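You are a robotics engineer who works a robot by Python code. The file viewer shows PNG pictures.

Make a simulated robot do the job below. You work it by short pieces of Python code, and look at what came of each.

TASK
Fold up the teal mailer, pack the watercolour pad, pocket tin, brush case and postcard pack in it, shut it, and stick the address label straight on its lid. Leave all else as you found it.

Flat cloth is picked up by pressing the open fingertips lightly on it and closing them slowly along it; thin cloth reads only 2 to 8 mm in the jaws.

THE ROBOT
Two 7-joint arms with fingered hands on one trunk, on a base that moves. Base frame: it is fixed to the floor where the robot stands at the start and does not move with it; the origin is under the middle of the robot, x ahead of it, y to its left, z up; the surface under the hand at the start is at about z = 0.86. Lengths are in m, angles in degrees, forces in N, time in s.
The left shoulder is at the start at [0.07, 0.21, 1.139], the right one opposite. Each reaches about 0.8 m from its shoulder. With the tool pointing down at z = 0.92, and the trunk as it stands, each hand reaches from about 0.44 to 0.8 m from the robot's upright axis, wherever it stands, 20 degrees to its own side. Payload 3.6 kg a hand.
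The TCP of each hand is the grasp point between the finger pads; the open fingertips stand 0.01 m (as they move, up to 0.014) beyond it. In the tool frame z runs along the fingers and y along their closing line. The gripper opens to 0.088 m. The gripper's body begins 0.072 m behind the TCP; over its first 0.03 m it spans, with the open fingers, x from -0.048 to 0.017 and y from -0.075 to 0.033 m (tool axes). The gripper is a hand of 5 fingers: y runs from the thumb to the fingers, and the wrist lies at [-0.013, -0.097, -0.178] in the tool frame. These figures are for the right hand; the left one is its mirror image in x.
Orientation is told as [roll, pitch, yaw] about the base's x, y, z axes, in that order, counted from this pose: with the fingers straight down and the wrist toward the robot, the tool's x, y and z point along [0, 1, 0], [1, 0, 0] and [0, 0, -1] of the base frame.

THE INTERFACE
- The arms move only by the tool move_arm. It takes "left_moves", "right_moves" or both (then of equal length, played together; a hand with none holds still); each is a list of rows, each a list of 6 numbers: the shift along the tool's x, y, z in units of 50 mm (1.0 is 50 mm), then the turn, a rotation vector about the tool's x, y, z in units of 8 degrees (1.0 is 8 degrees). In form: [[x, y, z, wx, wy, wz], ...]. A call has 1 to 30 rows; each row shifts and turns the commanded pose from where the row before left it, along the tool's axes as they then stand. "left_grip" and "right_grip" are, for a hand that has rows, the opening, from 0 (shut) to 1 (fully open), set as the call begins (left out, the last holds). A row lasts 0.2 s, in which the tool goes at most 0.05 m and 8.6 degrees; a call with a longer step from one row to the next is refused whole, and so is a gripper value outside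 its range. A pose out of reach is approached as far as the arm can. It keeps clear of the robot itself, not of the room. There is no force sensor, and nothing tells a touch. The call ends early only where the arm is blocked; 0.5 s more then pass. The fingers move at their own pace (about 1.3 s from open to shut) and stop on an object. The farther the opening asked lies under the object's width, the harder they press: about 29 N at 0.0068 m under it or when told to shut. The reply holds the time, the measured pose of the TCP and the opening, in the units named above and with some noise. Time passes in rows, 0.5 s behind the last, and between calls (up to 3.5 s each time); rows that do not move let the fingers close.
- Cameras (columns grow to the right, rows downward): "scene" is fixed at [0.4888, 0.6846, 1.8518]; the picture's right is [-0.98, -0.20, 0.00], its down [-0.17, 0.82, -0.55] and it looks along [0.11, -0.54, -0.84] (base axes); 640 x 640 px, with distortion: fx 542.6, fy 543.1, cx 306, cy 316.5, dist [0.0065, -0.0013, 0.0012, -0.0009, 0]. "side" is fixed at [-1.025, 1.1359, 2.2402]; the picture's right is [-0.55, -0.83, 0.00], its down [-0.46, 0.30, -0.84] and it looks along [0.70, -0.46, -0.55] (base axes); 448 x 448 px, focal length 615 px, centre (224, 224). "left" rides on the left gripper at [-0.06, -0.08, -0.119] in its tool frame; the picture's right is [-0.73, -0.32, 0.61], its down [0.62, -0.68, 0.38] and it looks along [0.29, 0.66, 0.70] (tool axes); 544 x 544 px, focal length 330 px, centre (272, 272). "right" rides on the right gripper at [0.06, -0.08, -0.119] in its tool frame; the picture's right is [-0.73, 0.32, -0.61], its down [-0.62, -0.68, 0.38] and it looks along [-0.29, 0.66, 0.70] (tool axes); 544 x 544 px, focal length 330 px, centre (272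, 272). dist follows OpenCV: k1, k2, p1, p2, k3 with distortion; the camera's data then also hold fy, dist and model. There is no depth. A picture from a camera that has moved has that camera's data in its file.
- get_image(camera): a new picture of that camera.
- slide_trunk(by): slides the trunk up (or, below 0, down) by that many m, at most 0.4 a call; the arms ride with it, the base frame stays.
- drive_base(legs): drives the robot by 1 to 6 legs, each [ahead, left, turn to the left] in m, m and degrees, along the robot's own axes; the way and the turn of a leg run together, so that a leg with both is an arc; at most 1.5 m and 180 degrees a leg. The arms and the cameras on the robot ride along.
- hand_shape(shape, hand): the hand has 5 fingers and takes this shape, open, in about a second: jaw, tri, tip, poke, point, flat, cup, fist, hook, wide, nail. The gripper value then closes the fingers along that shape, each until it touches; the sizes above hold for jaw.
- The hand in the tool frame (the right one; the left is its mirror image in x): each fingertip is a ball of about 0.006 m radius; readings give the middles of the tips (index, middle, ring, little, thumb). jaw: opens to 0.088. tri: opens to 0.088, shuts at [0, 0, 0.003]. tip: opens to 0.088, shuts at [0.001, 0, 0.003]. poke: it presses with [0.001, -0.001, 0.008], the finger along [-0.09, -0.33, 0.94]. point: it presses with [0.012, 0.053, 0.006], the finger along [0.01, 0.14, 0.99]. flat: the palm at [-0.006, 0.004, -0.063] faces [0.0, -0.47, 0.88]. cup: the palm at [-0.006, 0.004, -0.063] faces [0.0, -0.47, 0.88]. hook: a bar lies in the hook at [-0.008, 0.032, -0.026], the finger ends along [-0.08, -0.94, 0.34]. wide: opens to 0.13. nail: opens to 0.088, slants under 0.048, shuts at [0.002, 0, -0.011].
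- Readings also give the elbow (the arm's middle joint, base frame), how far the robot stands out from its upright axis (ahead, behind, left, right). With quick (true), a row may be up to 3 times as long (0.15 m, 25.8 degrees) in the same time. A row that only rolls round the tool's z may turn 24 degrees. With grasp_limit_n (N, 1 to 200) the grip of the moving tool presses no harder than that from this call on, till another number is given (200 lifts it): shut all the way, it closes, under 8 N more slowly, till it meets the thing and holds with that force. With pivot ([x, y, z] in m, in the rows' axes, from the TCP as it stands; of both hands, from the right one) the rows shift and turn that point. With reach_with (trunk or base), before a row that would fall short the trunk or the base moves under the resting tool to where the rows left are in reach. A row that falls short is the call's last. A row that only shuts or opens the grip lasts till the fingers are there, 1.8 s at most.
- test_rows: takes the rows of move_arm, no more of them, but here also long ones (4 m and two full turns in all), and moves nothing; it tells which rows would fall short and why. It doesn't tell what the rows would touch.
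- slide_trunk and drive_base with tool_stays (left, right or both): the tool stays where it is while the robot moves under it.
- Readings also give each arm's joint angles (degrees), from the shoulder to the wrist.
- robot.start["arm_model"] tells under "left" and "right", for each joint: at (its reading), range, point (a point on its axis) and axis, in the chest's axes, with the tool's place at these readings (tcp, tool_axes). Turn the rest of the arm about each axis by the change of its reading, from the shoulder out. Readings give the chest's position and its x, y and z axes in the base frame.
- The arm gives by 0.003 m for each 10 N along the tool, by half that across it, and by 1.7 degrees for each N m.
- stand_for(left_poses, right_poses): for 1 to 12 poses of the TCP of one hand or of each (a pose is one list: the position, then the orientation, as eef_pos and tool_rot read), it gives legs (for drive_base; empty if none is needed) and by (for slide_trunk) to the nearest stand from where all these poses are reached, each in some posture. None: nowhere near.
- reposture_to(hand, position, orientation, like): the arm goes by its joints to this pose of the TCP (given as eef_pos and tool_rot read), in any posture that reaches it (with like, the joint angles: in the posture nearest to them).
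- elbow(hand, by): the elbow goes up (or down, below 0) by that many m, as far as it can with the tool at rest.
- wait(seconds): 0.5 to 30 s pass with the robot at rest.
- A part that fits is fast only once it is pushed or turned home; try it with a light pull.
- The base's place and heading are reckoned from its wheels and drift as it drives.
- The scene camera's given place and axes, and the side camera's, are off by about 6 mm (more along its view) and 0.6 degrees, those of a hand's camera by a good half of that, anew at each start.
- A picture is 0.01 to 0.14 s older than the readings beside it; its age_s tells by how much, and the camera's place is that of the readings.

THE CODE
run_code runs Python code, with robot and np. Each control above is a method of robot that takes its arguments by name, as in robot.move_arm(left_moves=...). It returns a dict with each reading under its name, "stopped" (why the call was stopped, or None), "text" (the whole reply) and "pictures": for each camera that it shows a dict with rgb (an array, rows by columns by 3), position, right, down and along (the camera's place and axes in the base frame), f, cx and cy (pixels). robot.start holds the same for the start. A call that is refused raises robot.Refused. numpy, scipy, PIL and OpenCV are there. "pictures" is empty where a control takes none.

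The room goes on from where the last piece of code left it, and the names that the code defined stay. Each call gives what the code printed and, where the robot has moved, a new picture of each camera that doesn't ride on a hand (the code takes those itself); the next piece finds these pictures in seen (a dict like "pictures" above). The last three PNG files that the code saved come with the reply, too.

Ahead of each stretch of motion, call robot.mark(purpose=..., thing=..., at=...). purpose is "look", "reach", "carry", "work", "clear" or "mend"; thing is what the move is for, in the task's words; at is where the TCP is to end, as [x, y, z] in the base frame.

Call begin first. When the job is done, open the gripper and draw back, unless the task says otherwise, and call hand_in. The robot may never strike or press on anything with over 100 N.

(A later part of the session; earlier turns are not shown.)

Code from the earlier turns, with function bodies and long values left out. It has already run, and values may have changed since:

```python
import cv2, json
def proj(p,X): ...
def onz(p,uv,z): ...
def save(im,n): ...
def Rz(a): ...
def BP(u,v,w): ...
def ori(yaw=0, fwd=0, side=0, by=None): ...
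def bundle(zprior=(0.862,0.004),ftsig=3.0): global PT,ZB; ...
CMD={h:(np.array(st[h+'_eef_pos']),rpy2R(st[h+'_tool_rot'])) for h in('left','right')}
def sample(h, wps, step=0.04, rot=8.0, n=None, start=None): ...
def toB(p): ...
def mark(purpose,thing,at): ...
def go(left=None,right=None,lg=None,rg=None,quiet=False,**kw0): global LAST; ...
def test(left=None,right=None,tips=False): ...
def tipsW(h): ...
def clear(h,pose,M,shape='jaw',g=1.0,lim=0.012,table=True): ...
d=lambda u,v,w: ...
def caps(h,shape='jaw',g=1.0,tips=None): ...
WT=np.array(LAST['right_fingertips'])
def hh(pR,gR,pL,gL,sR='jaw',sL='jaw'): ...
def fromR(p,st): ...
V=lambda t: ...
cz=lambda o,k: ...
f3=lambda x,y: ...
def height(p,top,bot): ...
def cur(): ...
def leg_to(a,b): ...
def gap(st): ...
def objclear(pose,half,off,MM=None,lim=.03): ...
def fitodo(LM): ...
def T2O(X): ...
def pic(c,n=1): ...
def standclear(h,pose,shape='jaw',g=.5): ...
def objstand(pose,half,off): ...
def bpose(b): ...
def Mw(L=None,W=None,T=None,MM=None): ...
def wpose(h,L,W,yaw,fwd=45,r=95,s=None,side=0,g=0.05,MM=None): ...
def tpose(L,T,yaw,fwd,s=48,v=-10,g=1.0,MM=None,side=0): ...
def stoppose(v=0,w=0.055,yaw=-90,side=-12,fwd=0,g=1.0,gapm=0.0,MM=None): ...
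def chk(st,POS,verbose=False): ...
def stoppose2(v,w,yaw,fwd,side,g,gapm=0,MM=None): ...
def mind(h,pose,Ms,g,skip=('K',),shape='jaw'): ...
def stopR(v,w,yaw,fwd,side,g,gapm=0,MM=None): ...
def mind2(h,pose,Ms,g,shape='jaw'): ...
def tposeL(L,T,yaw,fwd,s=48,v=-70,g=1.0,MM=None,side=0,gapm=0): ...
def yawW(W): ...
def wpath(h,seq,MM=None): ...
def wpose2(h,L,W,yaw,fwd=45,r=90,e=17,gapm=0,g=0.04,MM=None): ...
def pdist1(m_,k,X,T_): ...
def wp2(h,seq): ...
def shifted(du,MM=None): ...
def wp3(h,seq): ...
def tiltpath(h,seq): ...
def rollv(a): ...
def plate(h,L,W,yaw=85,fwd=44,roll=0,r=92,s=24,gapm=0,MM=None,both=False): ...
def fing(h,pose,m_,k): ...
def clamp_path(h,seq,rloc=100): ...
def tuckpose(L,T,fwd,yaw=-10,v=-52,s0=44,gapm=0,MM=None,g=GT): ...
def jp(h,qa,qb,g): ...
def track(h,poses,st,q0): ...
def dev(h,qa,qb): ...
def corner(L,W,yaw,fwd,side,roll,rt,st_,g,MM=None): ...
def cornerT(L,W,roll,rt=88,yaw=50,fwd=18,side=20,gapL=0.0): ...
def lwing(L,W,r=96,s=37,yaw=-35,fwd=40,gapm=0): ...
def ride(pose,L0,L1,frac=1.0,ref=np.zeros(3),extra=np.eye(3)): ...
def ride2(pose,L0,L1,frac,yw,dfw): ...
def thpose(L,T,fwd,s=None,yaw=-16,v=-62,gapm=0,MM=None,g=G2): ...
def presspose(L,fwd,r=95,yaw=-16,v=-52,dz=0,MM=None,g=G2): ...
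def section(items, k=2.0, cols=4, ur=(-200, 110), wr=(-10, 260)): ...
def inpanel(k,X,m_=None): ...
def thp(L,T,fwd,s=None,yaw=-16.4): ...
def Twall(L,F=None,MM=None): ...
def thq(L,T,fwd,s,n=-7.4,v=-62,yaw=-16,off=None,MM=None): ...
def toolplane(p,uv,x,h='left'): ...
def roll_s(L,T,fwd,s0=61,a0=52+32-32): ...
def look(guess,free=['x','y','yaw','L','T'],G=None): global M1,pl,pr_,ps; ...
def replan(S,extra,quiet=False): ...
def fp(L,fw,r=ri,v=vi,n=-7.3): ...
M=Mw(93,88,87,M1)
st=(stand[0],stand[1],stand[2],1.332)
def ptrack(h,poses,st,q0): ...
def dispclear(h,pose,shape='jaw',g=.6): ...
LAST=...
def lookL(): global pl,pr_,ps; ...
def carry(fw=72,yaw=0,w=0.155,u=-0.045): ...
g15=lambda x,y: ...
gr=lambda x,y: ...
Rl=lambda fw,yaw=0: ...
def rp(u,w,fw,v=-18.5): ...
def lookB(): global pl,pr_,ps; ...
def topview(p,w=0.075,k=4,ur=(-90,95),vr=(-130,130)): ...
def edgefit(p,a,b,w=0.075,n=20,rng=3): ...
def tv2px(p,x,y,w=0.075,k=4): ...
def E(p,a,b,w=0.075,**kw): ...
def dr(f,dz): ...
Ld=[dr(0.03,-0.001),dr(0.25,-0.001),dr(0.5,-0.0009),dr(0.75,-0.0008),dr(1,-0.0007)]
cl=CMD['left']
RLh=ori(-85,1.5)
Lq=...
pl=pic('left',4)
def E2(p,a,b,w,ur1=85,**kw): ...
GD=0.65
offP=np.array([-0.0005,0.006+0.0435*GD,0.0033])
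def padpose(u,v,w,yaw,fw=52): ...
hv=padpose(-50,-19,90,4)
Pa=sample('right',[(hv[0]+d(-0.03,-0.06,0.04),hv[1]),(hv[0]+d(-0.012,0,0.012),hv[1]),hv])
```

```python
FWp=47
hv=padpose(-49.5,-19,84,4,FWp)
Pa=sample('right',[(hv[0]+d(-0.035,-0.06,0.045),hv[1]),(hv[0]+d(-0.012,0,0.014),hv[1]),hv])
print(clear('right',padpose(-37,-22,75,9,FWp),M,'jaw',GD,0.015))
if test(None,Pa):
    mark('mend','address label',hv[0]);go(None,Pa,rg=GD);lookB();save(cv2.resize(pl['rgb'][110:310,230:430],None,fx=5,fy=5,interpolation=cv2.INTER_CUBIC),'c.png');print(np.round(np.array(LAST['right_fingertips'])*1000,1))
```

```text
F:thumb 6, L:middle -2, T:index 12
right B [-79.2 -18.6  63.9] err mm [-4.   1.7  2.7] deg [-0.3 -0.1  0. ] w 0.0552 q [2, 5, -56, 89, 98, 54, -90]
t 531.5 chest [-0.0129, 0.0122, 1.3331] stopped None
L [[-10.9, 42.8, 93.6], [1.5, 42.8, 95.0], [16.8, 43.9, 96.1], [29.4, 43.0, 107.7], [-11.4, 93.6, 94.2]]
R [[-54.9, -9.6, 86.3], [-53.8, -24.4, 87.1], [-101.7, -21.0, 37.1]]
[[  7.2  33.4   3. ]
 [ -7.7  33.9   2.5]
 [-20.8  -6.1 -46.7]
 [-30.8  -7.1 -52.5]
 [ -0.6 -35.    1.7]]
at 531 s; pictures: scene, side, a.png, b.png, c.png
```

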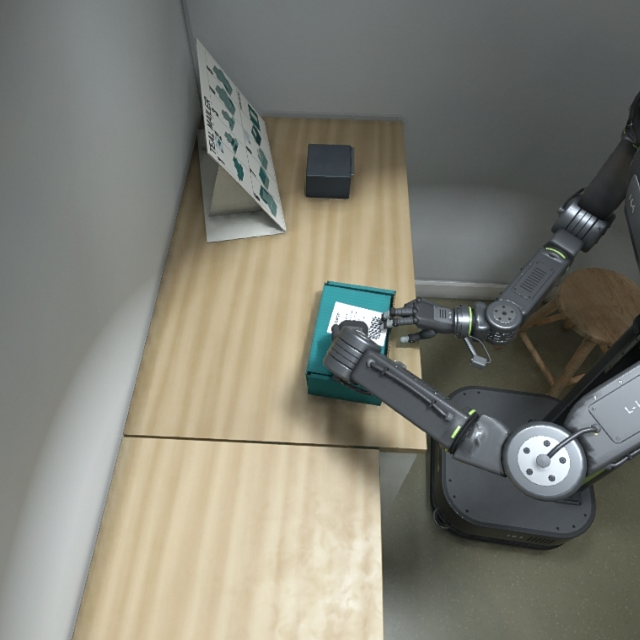

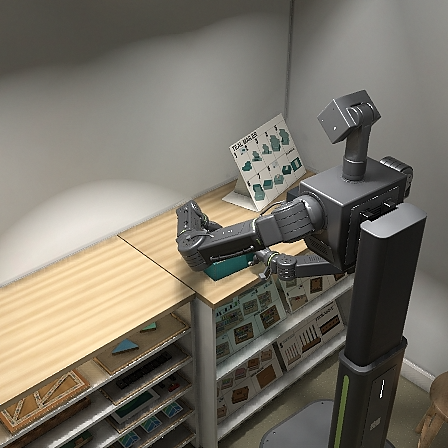

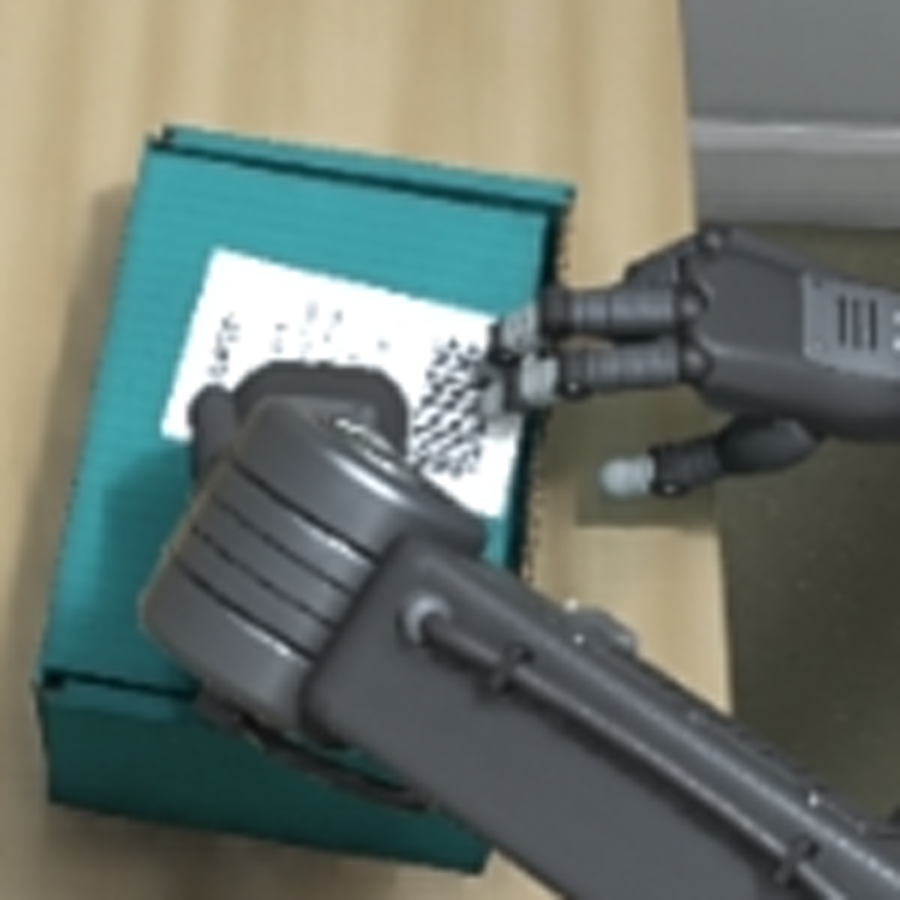

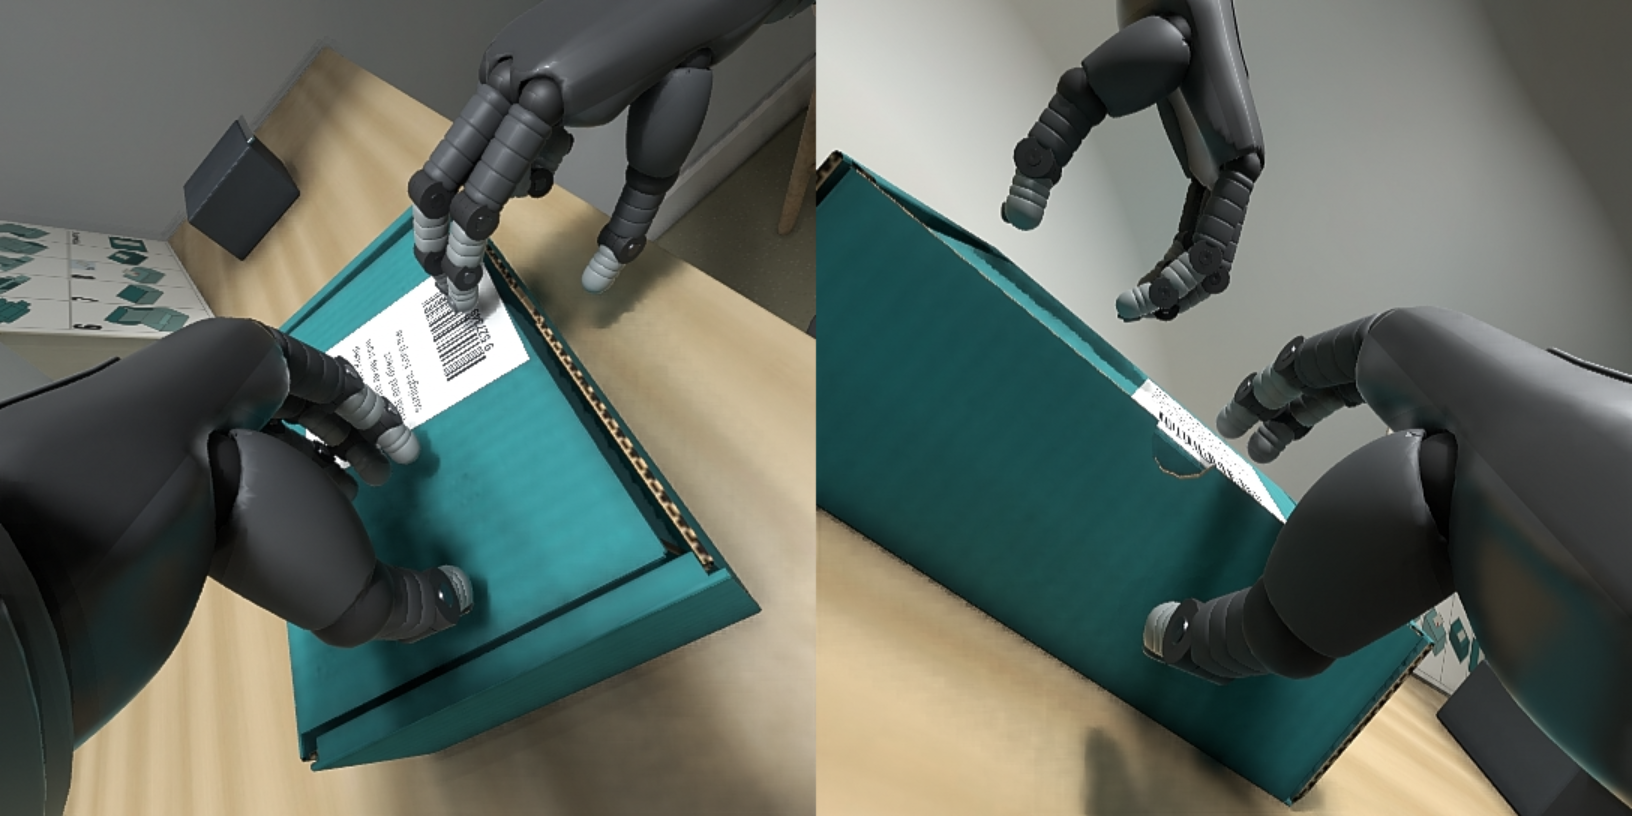

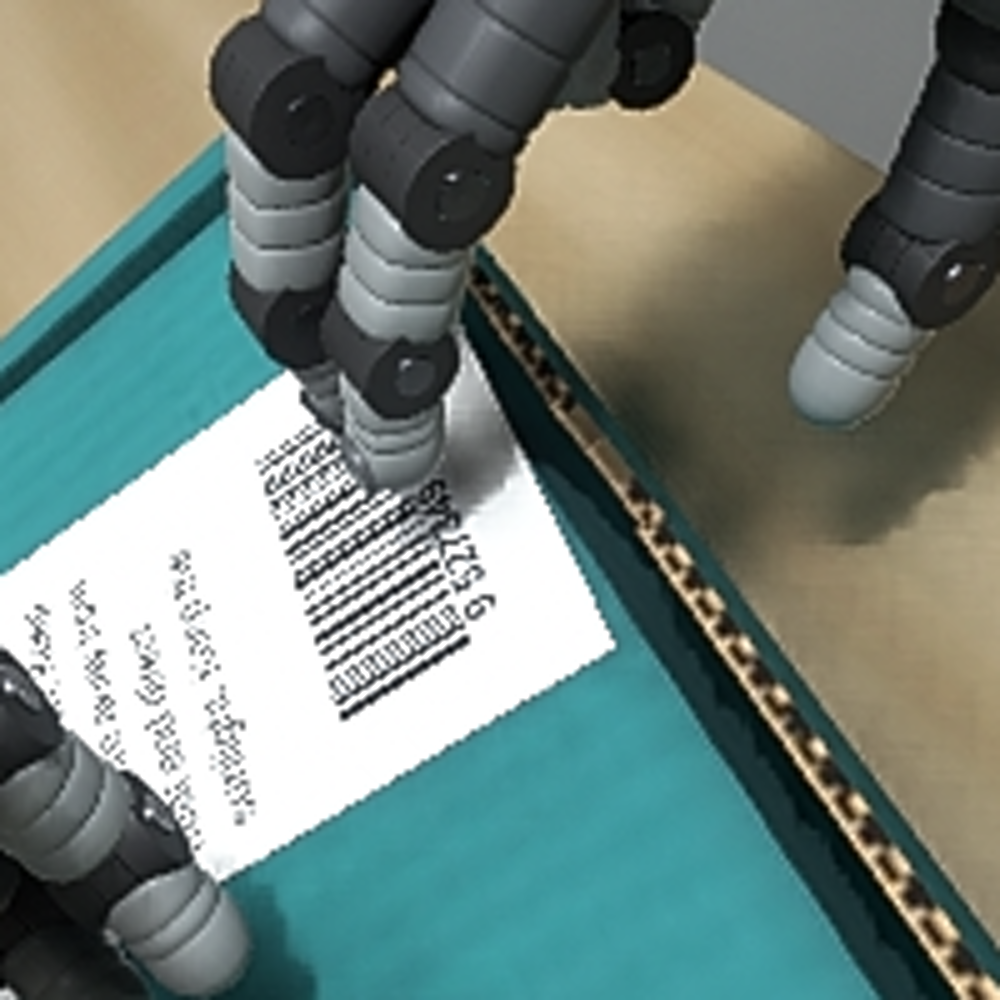

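```python
pr_=pic('right',6);pl=pic('left',6)
a=cv2.resize(pr_['rgb'][240:360,200:330],None,fx=9,fy=9,interpolation=cv2.INTER_CUBIC);save(a,'a.png')
TWr=np.array(tipsW('right'))
print((proj(pr_,TWr[:2])-[200,240])*9,(proj(pl,TWr[:2])-[230,110])*5)
for w in (69,71,73,75): print(w,np.round((proj(pr_,np.array([onz(pl,cz((230,110),5)(*uv),ZB+w/1000) for uv in [(615,648),(560,530),(520,445)]]))-[200,240]+.5)*9))
```

```text
[[668.013436   360.86860647]
 [863.90256117 509.66781235]] [[407.50689508 432.08172856]
 [358.56953088 365.23053236]]
69 [[ 34. 258.]
 [329. 502.]
 [560. 694.]]
71 [[ 34. 209.]
 [326. 452.]
 [555. 643.]]
73 [[ 34. 160.]
 [324. 402.]
 [550. 591.]]
75 [[ 35. 111.]
 [321. 351.]
 [546. 539.]]
at 531 s; pictures: a.png
```

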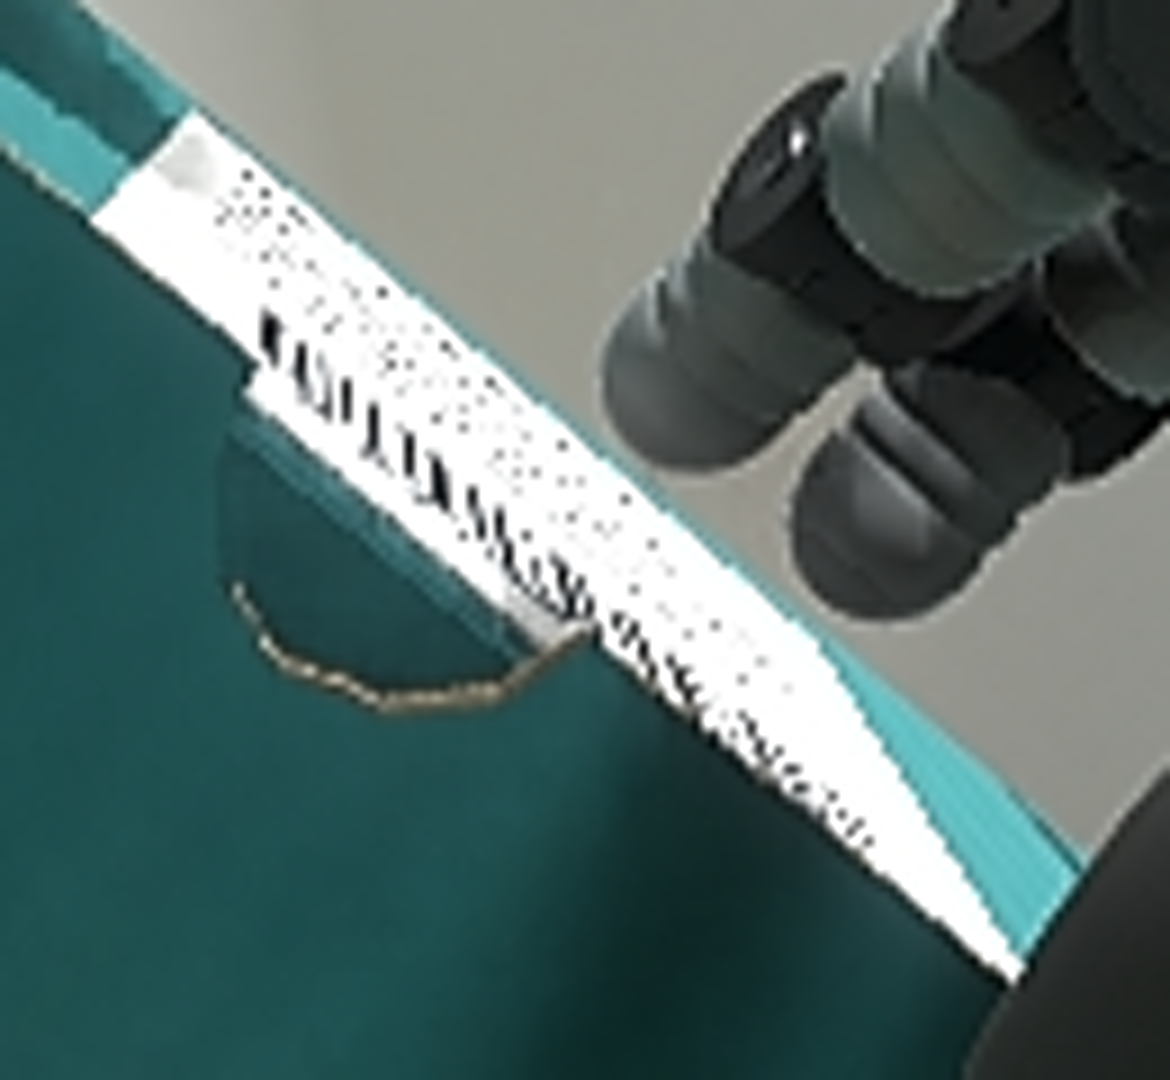

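```python
cr=CMD['right'];piv=cr[0]+cr[1]@offP
def pm_(du,dv,dw,a): R=Rz(a)@cr[1];return (piv+d(du/1000,dv/1000,dw/1000)-R@offP,R)
Pd=[pm_(2,0,-5,0),pm_(3,0,-9,0),pm_(3,0,-11.3,0),pm_(5.5,-0.7,-11.3,1.2),pm_(8.5,-1.5,-11.2,2.5)]
if test(None,Pd):
    mark('mend','address label',Pd[-1][0]);go(None,Pd,rg=GD,grasp_limit_n=1.0);lookB();save(topview(pl,ur=(-100,85)),'c.png');print(np.round(np.array(LAST['right_fingertips'])*1000,1))
    save(cv2.resize(pr_['rgb'][220:340,200:330],None,fx=9,fy=9,interpolation=cv2.INTER_CUBIC),'b.png')
```

```text
right B [-68.6 -21.3  50.6] err mm [-1.9  1.7  0.6] deg [-0.3 -0.2  0. ] w 0.0562 q [4, 6, -56, 86, 98, 51, -87]
t 533.1 chest [-0.0131, 0.0124, 1.3331] stopped None
L [[-10.8, 42.7, 93.5], [1.6, 42.6, 94.9], [16.9, 43.8, 96.0], [29.5, 42.9, 107.6], [-11.4, 93.5, 94.1]]
R [[-43.6, -10.6, 74.1], [-42.0, -24.5, 73.8], [-90.9, -24.6, 23.8]]
[[  7.6  35.    3.1]
 [ -6.4  34.7   3.4]
 [-20.8  -6.1 -46.7]
 [-30.8  -7.1 -52.5]
 [ -0.6 -35.    1.7]]
at 533 s; pictures: scene, side, a.png, c.png, b.png
```

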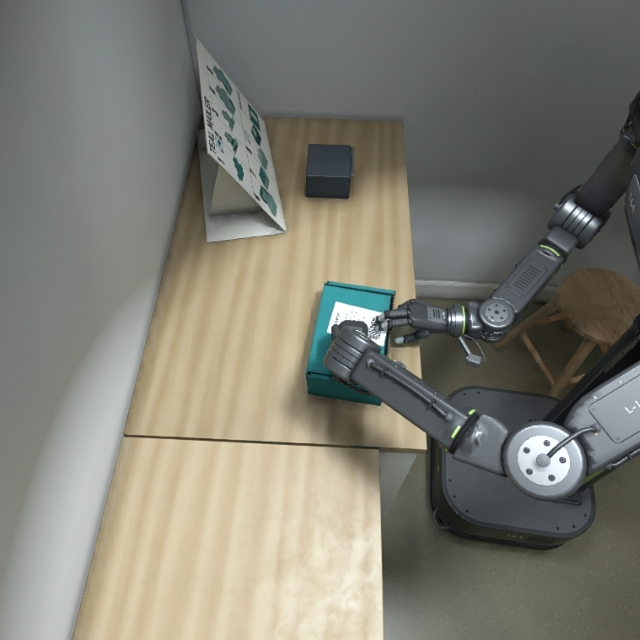

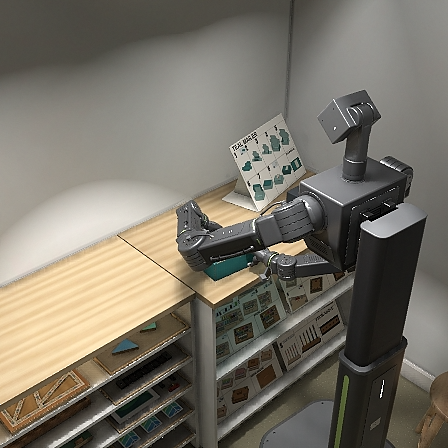

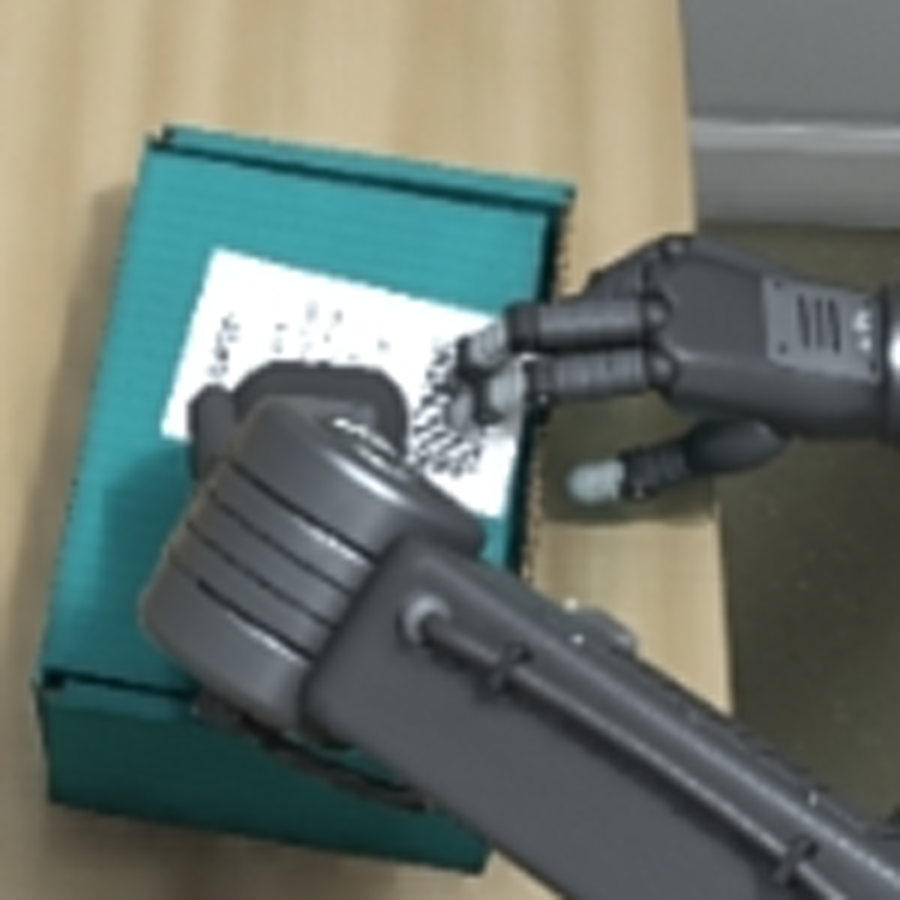

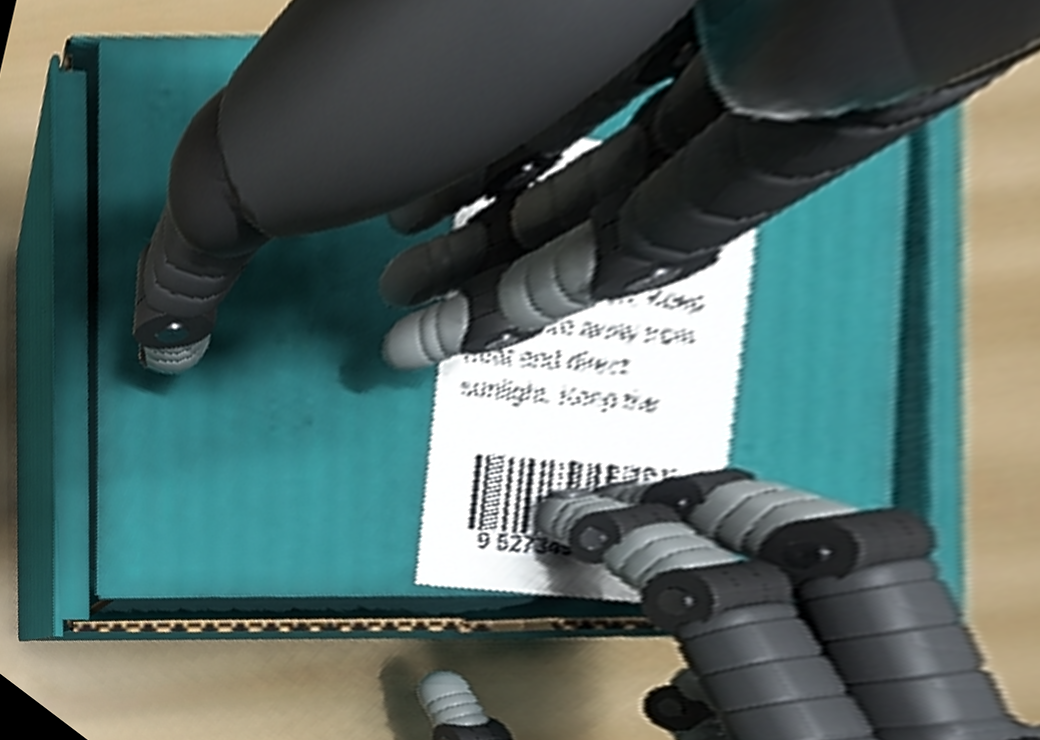

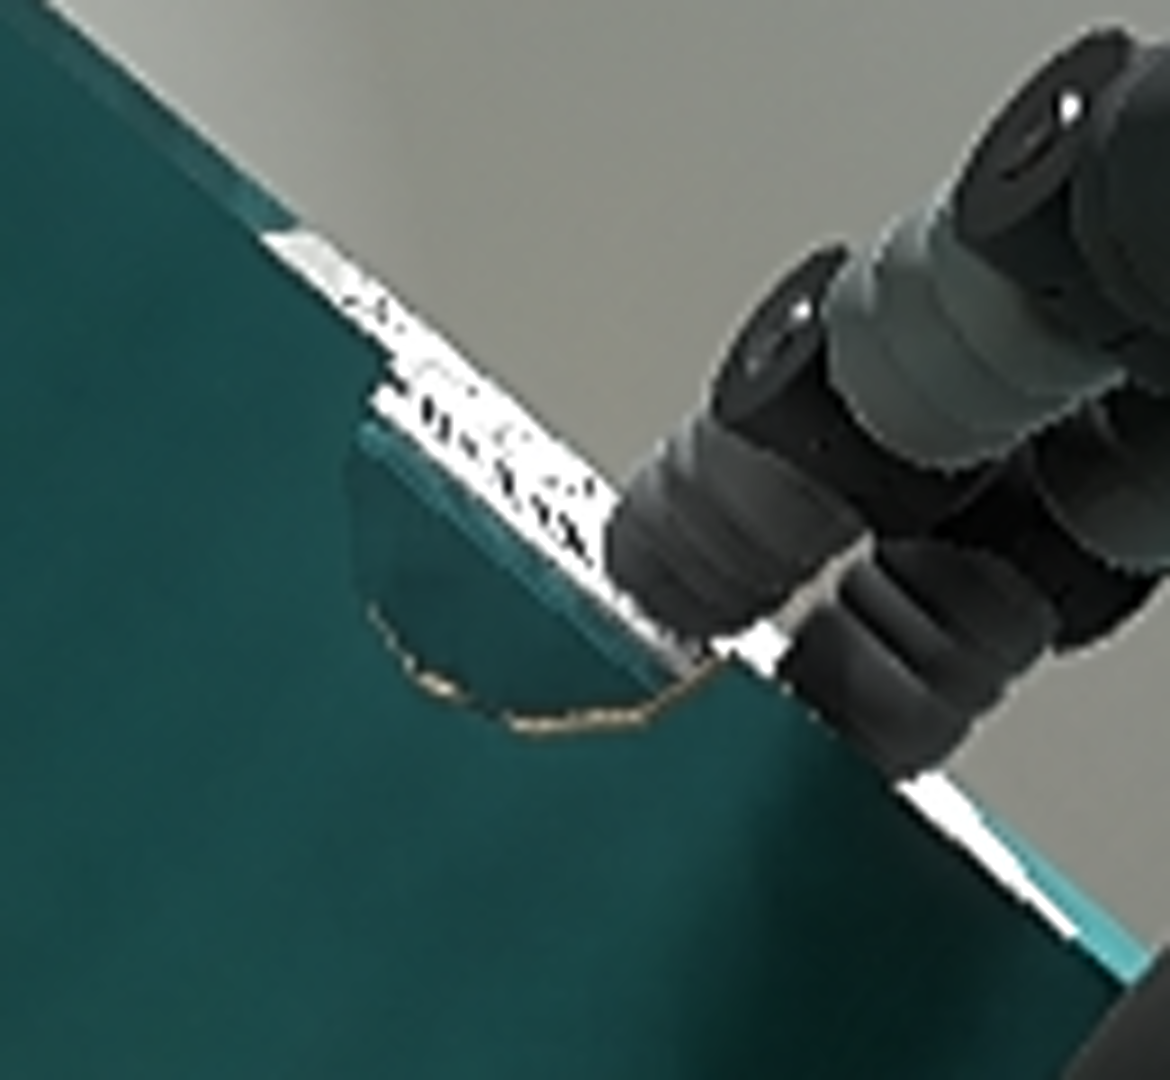

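```python
offW=(WT[0]+WT[1])/2
def wpose(u,v,w,yaw,fw=24): R=ori(yaw,fw);return (BP(u/1000,v/1000,w/1000)-R@offW,R)
def hh2(pR,pL,gL=0.05):
    N1,X1,r1=caps('right','wide',1);N2,X2,r2=caps('left','jaw',gL)
    A_=X1@pR[1].T+pR[0];B_=X2@pL[1].T+pL[0];D=np.linalg.norm(A_[:,None]-B_[None],axis=2)-r1[:,None]-r2[None]
    i,j=np.unravel_index(D.argmin(),D.shape);return '%s-%s %.0f'%(N1[i],N2[j],D.min()*1000)
RB_=ori(-65,5)
for u in (92,89,86):
    q=(BP(u/1000,-0.016,0.068),RB_);print(u,clear('left',q,M,'jaw',0.05,0.012))
LBk=(BP(0.092,-0.016,0.068),RB_)
cl=CMD['left'];Lb=sample('left',[(cl[0]+d(0.02,-0.01,0.02),cl[1]),(LBk[0]+d(0.004,0.005,0.04),RB_),(LBk[0]+d(0.004,0,0),RB_)],step=0.03)
cr=CMD['right'];Rup=sample('right',[(cr[0]+d(-0.002,0,0.012),cr[1]),(cr[0]+d(0.01,0,0.05),ori(6,35))],step=0.025)
hvW=wpose(26,-26,92,3)
Rin=sample('right',[hvW],start=Rup[-1],step=0.025)
for q in Rup[-1:]+Rin+[wpose(26,-26,76,3),wpose(40,-24,76,8)]: print(np.round(toB(q[0])*1000),clear('right',q,M,'wide',1,0.02),hh2(q,LBk))
print(test(Lb,Rup+Rin+[wpose(26,-26,76,3),wpose(40,-24,76,8)]))
print(ptrack('left',Lb,st,LAST['left_joint angles'])[-1],ptrack('right',Rup+Rin,st,LAST['right_joint angles'])[-1])
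```

```text
92 K:thumb -1, L:thumb -1
89 K:thumb -4, L:thumb -4
86 K:thumb -7, L:thumb -7
[-57. -23. 100.]  index-cam 44
[-49. -24.  84.]  indexP-cam 52
[-41. -25.  69.]  index-thenar 49
[-34. -27.  53.] L:middle 12 index-thumb 45
[-34. -27.  37.] F:thenar 16, L:middle -4, table:thumb 16 index-thumb 48
[-19. -30.  37.] base:thumb 19, F:thenar 2, L:middle -4, T:thenar 12, table:thumb 16 index-thumb 35
True
([59, 10, -66, 36, 96, -50, -62], 31, np.float64(0.0)) ([9, -1, -45, 90, 137, 56, -122], 22, np.float64(0.1))
at 533 s; pictures: scene, side
```

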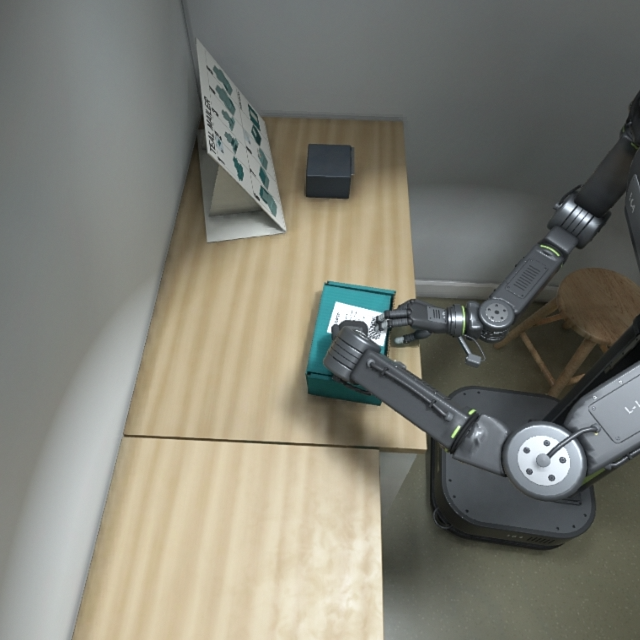

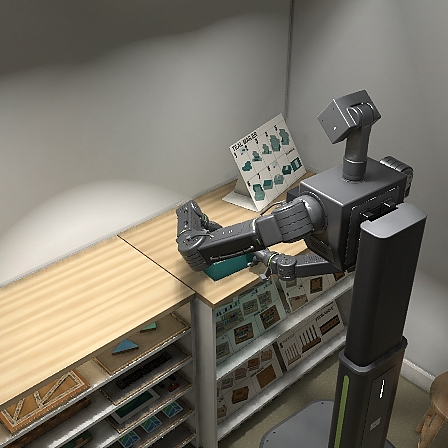

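```python
FWW=17
hvW=wpose(25,-26,88,3,FWW)
Rup=sample('right',[(cr[0]+d(-0.002,0,0.012),cr[1]),(cr[0]+d(0.012,0,0.045),ori(6,33))],step=0.025)
Rin=sample('right',[(hvW[0]+d(0,0,0.012),hvW[1]),hvW],start=Rup[-1],step=0.02)
for q in Rup[-1:]+Rin+[wpose(25,-26,76,3,FWW),wpose(39,-24,76,8,FWW)]: print(np.round(toB(q[0])*1000),clear('right',q,M,'wide',1,0.02),hh2(q,LBk))
LBk=(BP(0.0965,-0.016,0.067),RB_)
Lb1=sample('left',[(cl[0]+d(0.02,-0.01,0.02),cl[1]),(LBk[0]+d(0.002,0.005,0.04),RB_)],step=0.035)
Lb2=sample('left',[LBk],start=Lb1[-1],n=len(Rin))
if test(Lb1+Lb2,Rup+[Rup[-1]]*max(0,len(Lb1)-len(Rup))+Rin+[wpose(39,-24,76,8,FWW)]):
    mark('mend','address label',hvW[0]);go(Lb1,Rup,lg=0.03,grasp_limit_n=200)
    LAST=robot.hand_shape(shape='wide',hand='right');print(LAST['stopped'])
    go(Lb2,Rin);lookB();print(np.round(np.array(LAST['right_fingertips'])*1000,1));print(np.round(np.array(LAST['left_fingertips'])*1000,1));save(topview(pl,ur=(-80,105)),'c.png')
```

```text
[-55. -23.  95.]  index-cam 47
[-48. -25.  84.]  index-thenar 50
[-41. -26.  72.]  index-thenar 46
[-39. -27.  57.] L:middle 8 index-thumb 47
[-39. -27.  45.] L:middle -4 index-thumb 49
[-25. -31.  45.] F:thenar 9, L:middle -4, T:thenar 18 index-thumb 36
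left B [ 98.1  -9.9 107.1] err mm [-0.4  1.1  0.1] deg [ 0.3  0.6 -0. ] w 0.0079 q [60, 15, -64, 48, 90, -54, -52]
right B [-58.3 -22.3  95.7] err mm [-3.6  0.6  0.7] deg [-0.3  0.1  0.1] w 0.0564 q [5, 3, -50, 101, 129, 56, -120]
t 534.5 chest [-0.0128, 0.0124, 1.3345] stopped None
None
left B [ 95.9 -15.5  65.4] err mm [-0.6  0.5 -1.6] deg [ 0.3  0.5 -0.1] w 0.0029 q [58, 10, -62, 39, 90, -51, -60]
right B [-41.5 -27.1  57. ] err mm [-2.4 -0.1  0.2] deg [-0.2 -0.  -0.2] w 0.1289 q [10, -1, -45, 94, 146, 64, -128]
t 536.6 chest [-0.0125, 0.0125, 1.3345] stopped None
L [[95.1, -25.1, 63.0], [107.5, -18.5, 61.9], [120.8, -14.5, 64.9], [132.7, -9.1, 76.5], [92.2, -8.0, 62.7]]
R [[23.2, -18.2, 88.5], [24.3, -33.7, 87.9], [-112.9, -31.1, 48.7]]
[[  5.6  71.4 -11.1]
 [ -9.9  71.5 -10.4]
 [-23.2  70.4 -14.3]
 [-38.   65.2 -30.6]
 [ -0.4 -70.8 -12.9]]
[[ -4.7   8.1   3.1]
 [  9.3   7.3   4.1]
 [ 23.    9.5   1.1]
 [ 36.1  10.5 -10.5]
 [ -0.2  -8.6   2.1]]
at 537 s; pictures: scene, side, a.png, b.png, c.png
```

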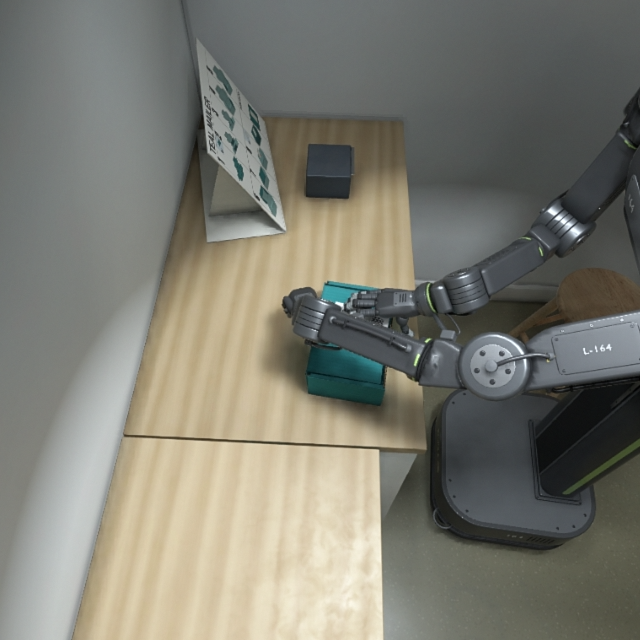

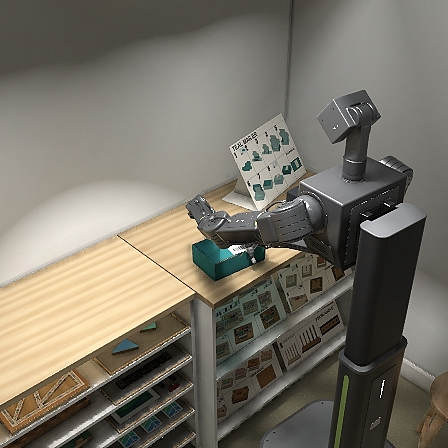

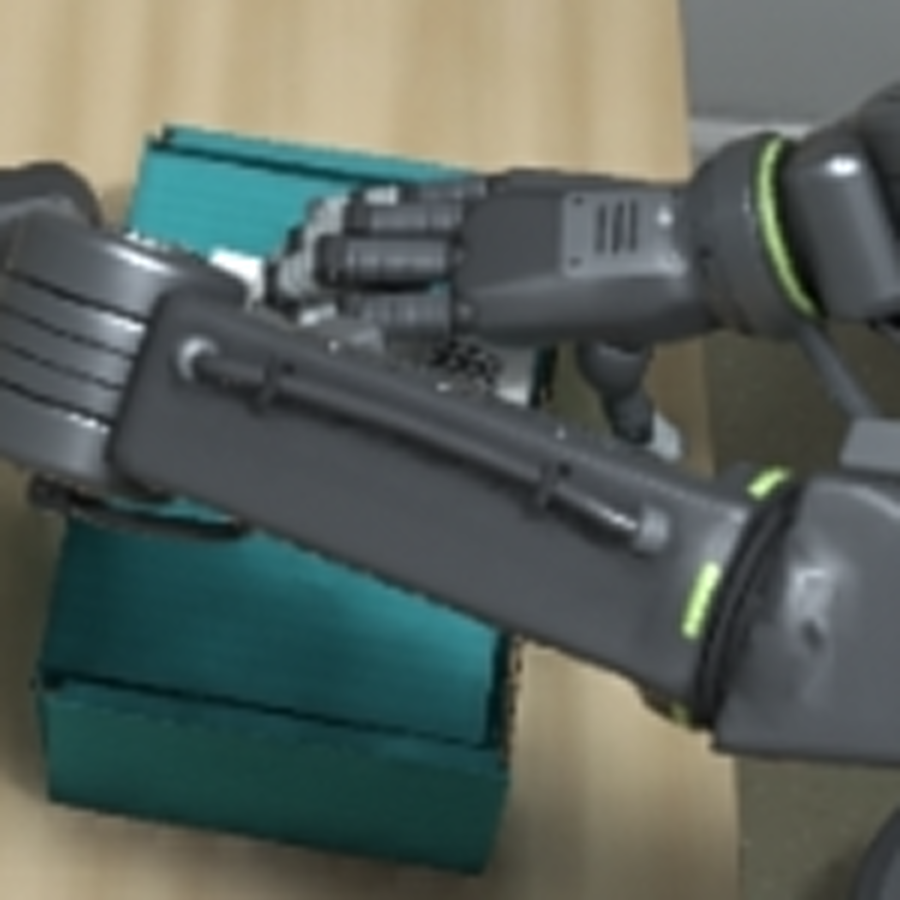

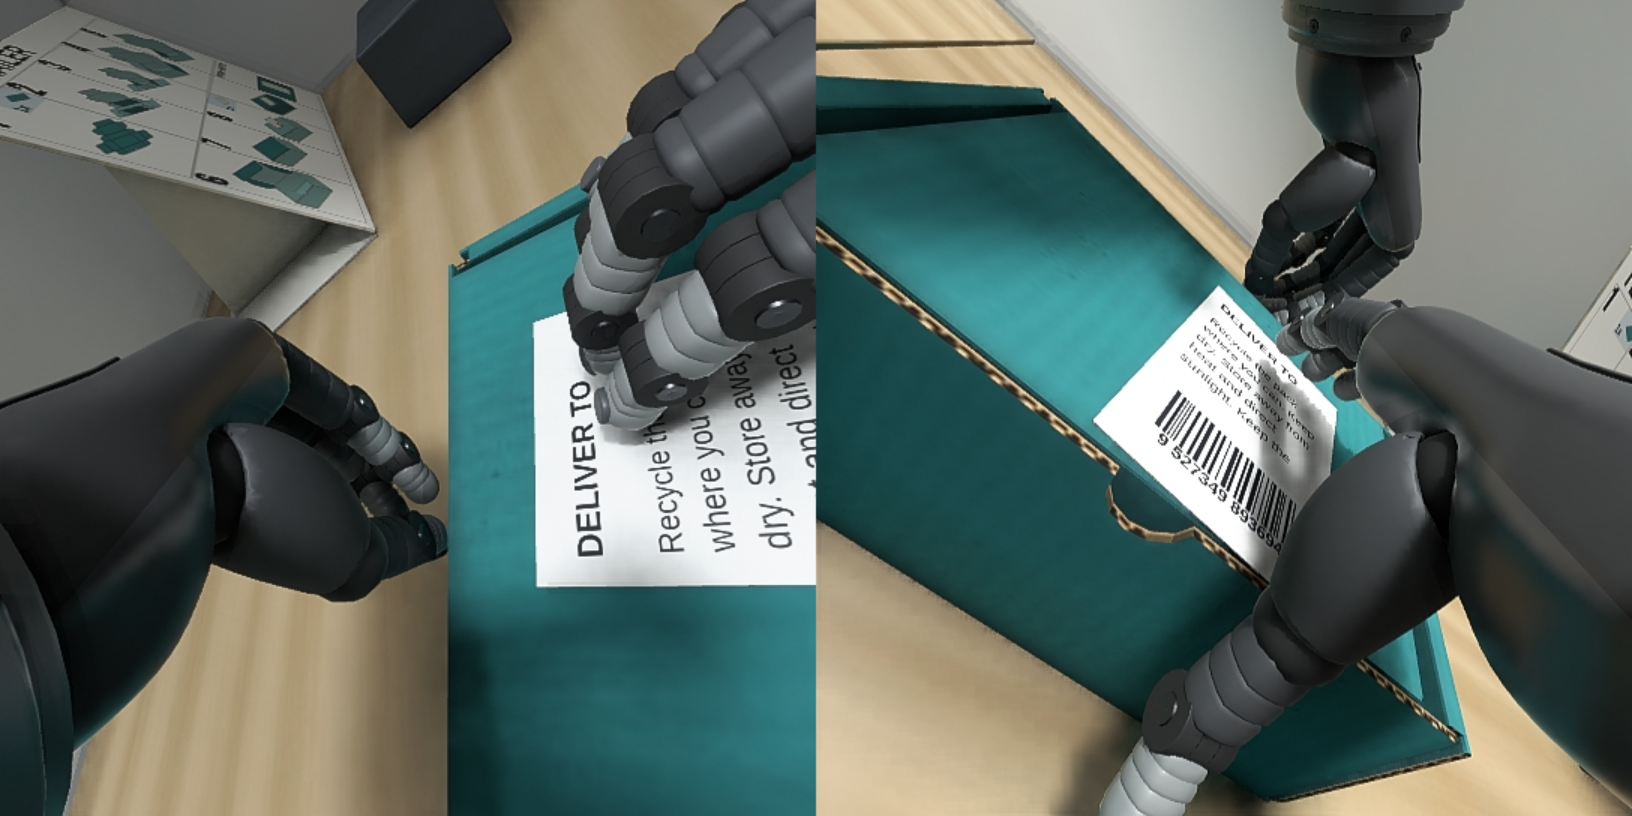

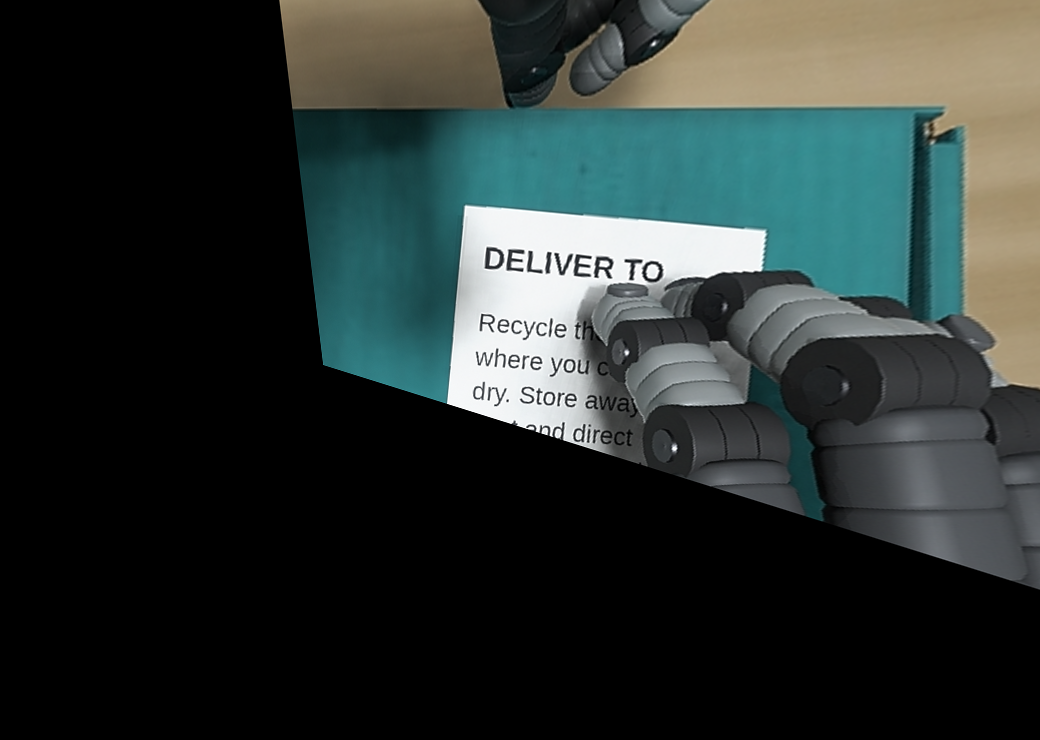

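```python
cr=CMD['right'];cl=CMD['left']
Rp=[(cr[0]+d(0.002,0,-0.007),cr[1]),(cr[0]+d(0.003,0,-0.012),cr[1]),(cr[0]+d(0.003,0,-0.0165),cr[1]),(cr[0]+d(0.003,0,-0.0165),cr[1])]
Lp_=[(cl[0]+d(-0.002,0,0),cl[1]),(cl[0]+d(-0.004,0,0),cl[1]),(cl[0]+d(-0.006,0,0),cl[1]),(cl[0]+d(-0.009,0,0),cl[1])]
def lookC():
    lookB();print(np.round(np.array(LAST['right_fingertips'])[:3]*1000,1).tolist(),np.round(np.array(LAST['left_fingertips'])[[0,4]]*1000,1).tolist());save(topview(pl,ur=(-20,105)),'c.png')
if test(Lp_,Rp):
    mark('mend','address label',Rp[-1][0]);go(Lp_,Rp);lookC()
```

```text
left B [ 86.9 -14.8  66.1] err mm [-0.6  1.2 -0.9] deg [ 0.4  0.4 -0.1] w 0.0027 q [57, 13, -66, 44, 92, -49, -57]
right B [-38.3 -26.   42.7] err mm [-2.2  1.   2.4] deg [-0.1 -0.7 -0.4] w 0.1299 q [10, -1, -45, 90, 144, 61, -126]
t 537.9 chest [-0.0112, 0.0118, 1.3322] stopped None
L [[86.1, -24.4, 63.7], [98.5, -17.8, 62.6], [111.8, -13.8, 65.7], [123.7, -8.4, 77.3], [86.7, -8.6, 64.2]]
R [[24.1, -17.5, 77.5], [27.3, -32.7, 76.4], [-109.5, -29.7, 33.5]]
[[5.5, 70.3, -14.1], [-9.8, 72.3, -12.2], [-23.2, 70.4, -14.3]] [[-4.7, 8.1, 3.1], [2.5, -5.9, 1.5]]
at 538 s; pictures: scene, side, a.png, b.png, c.png
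```

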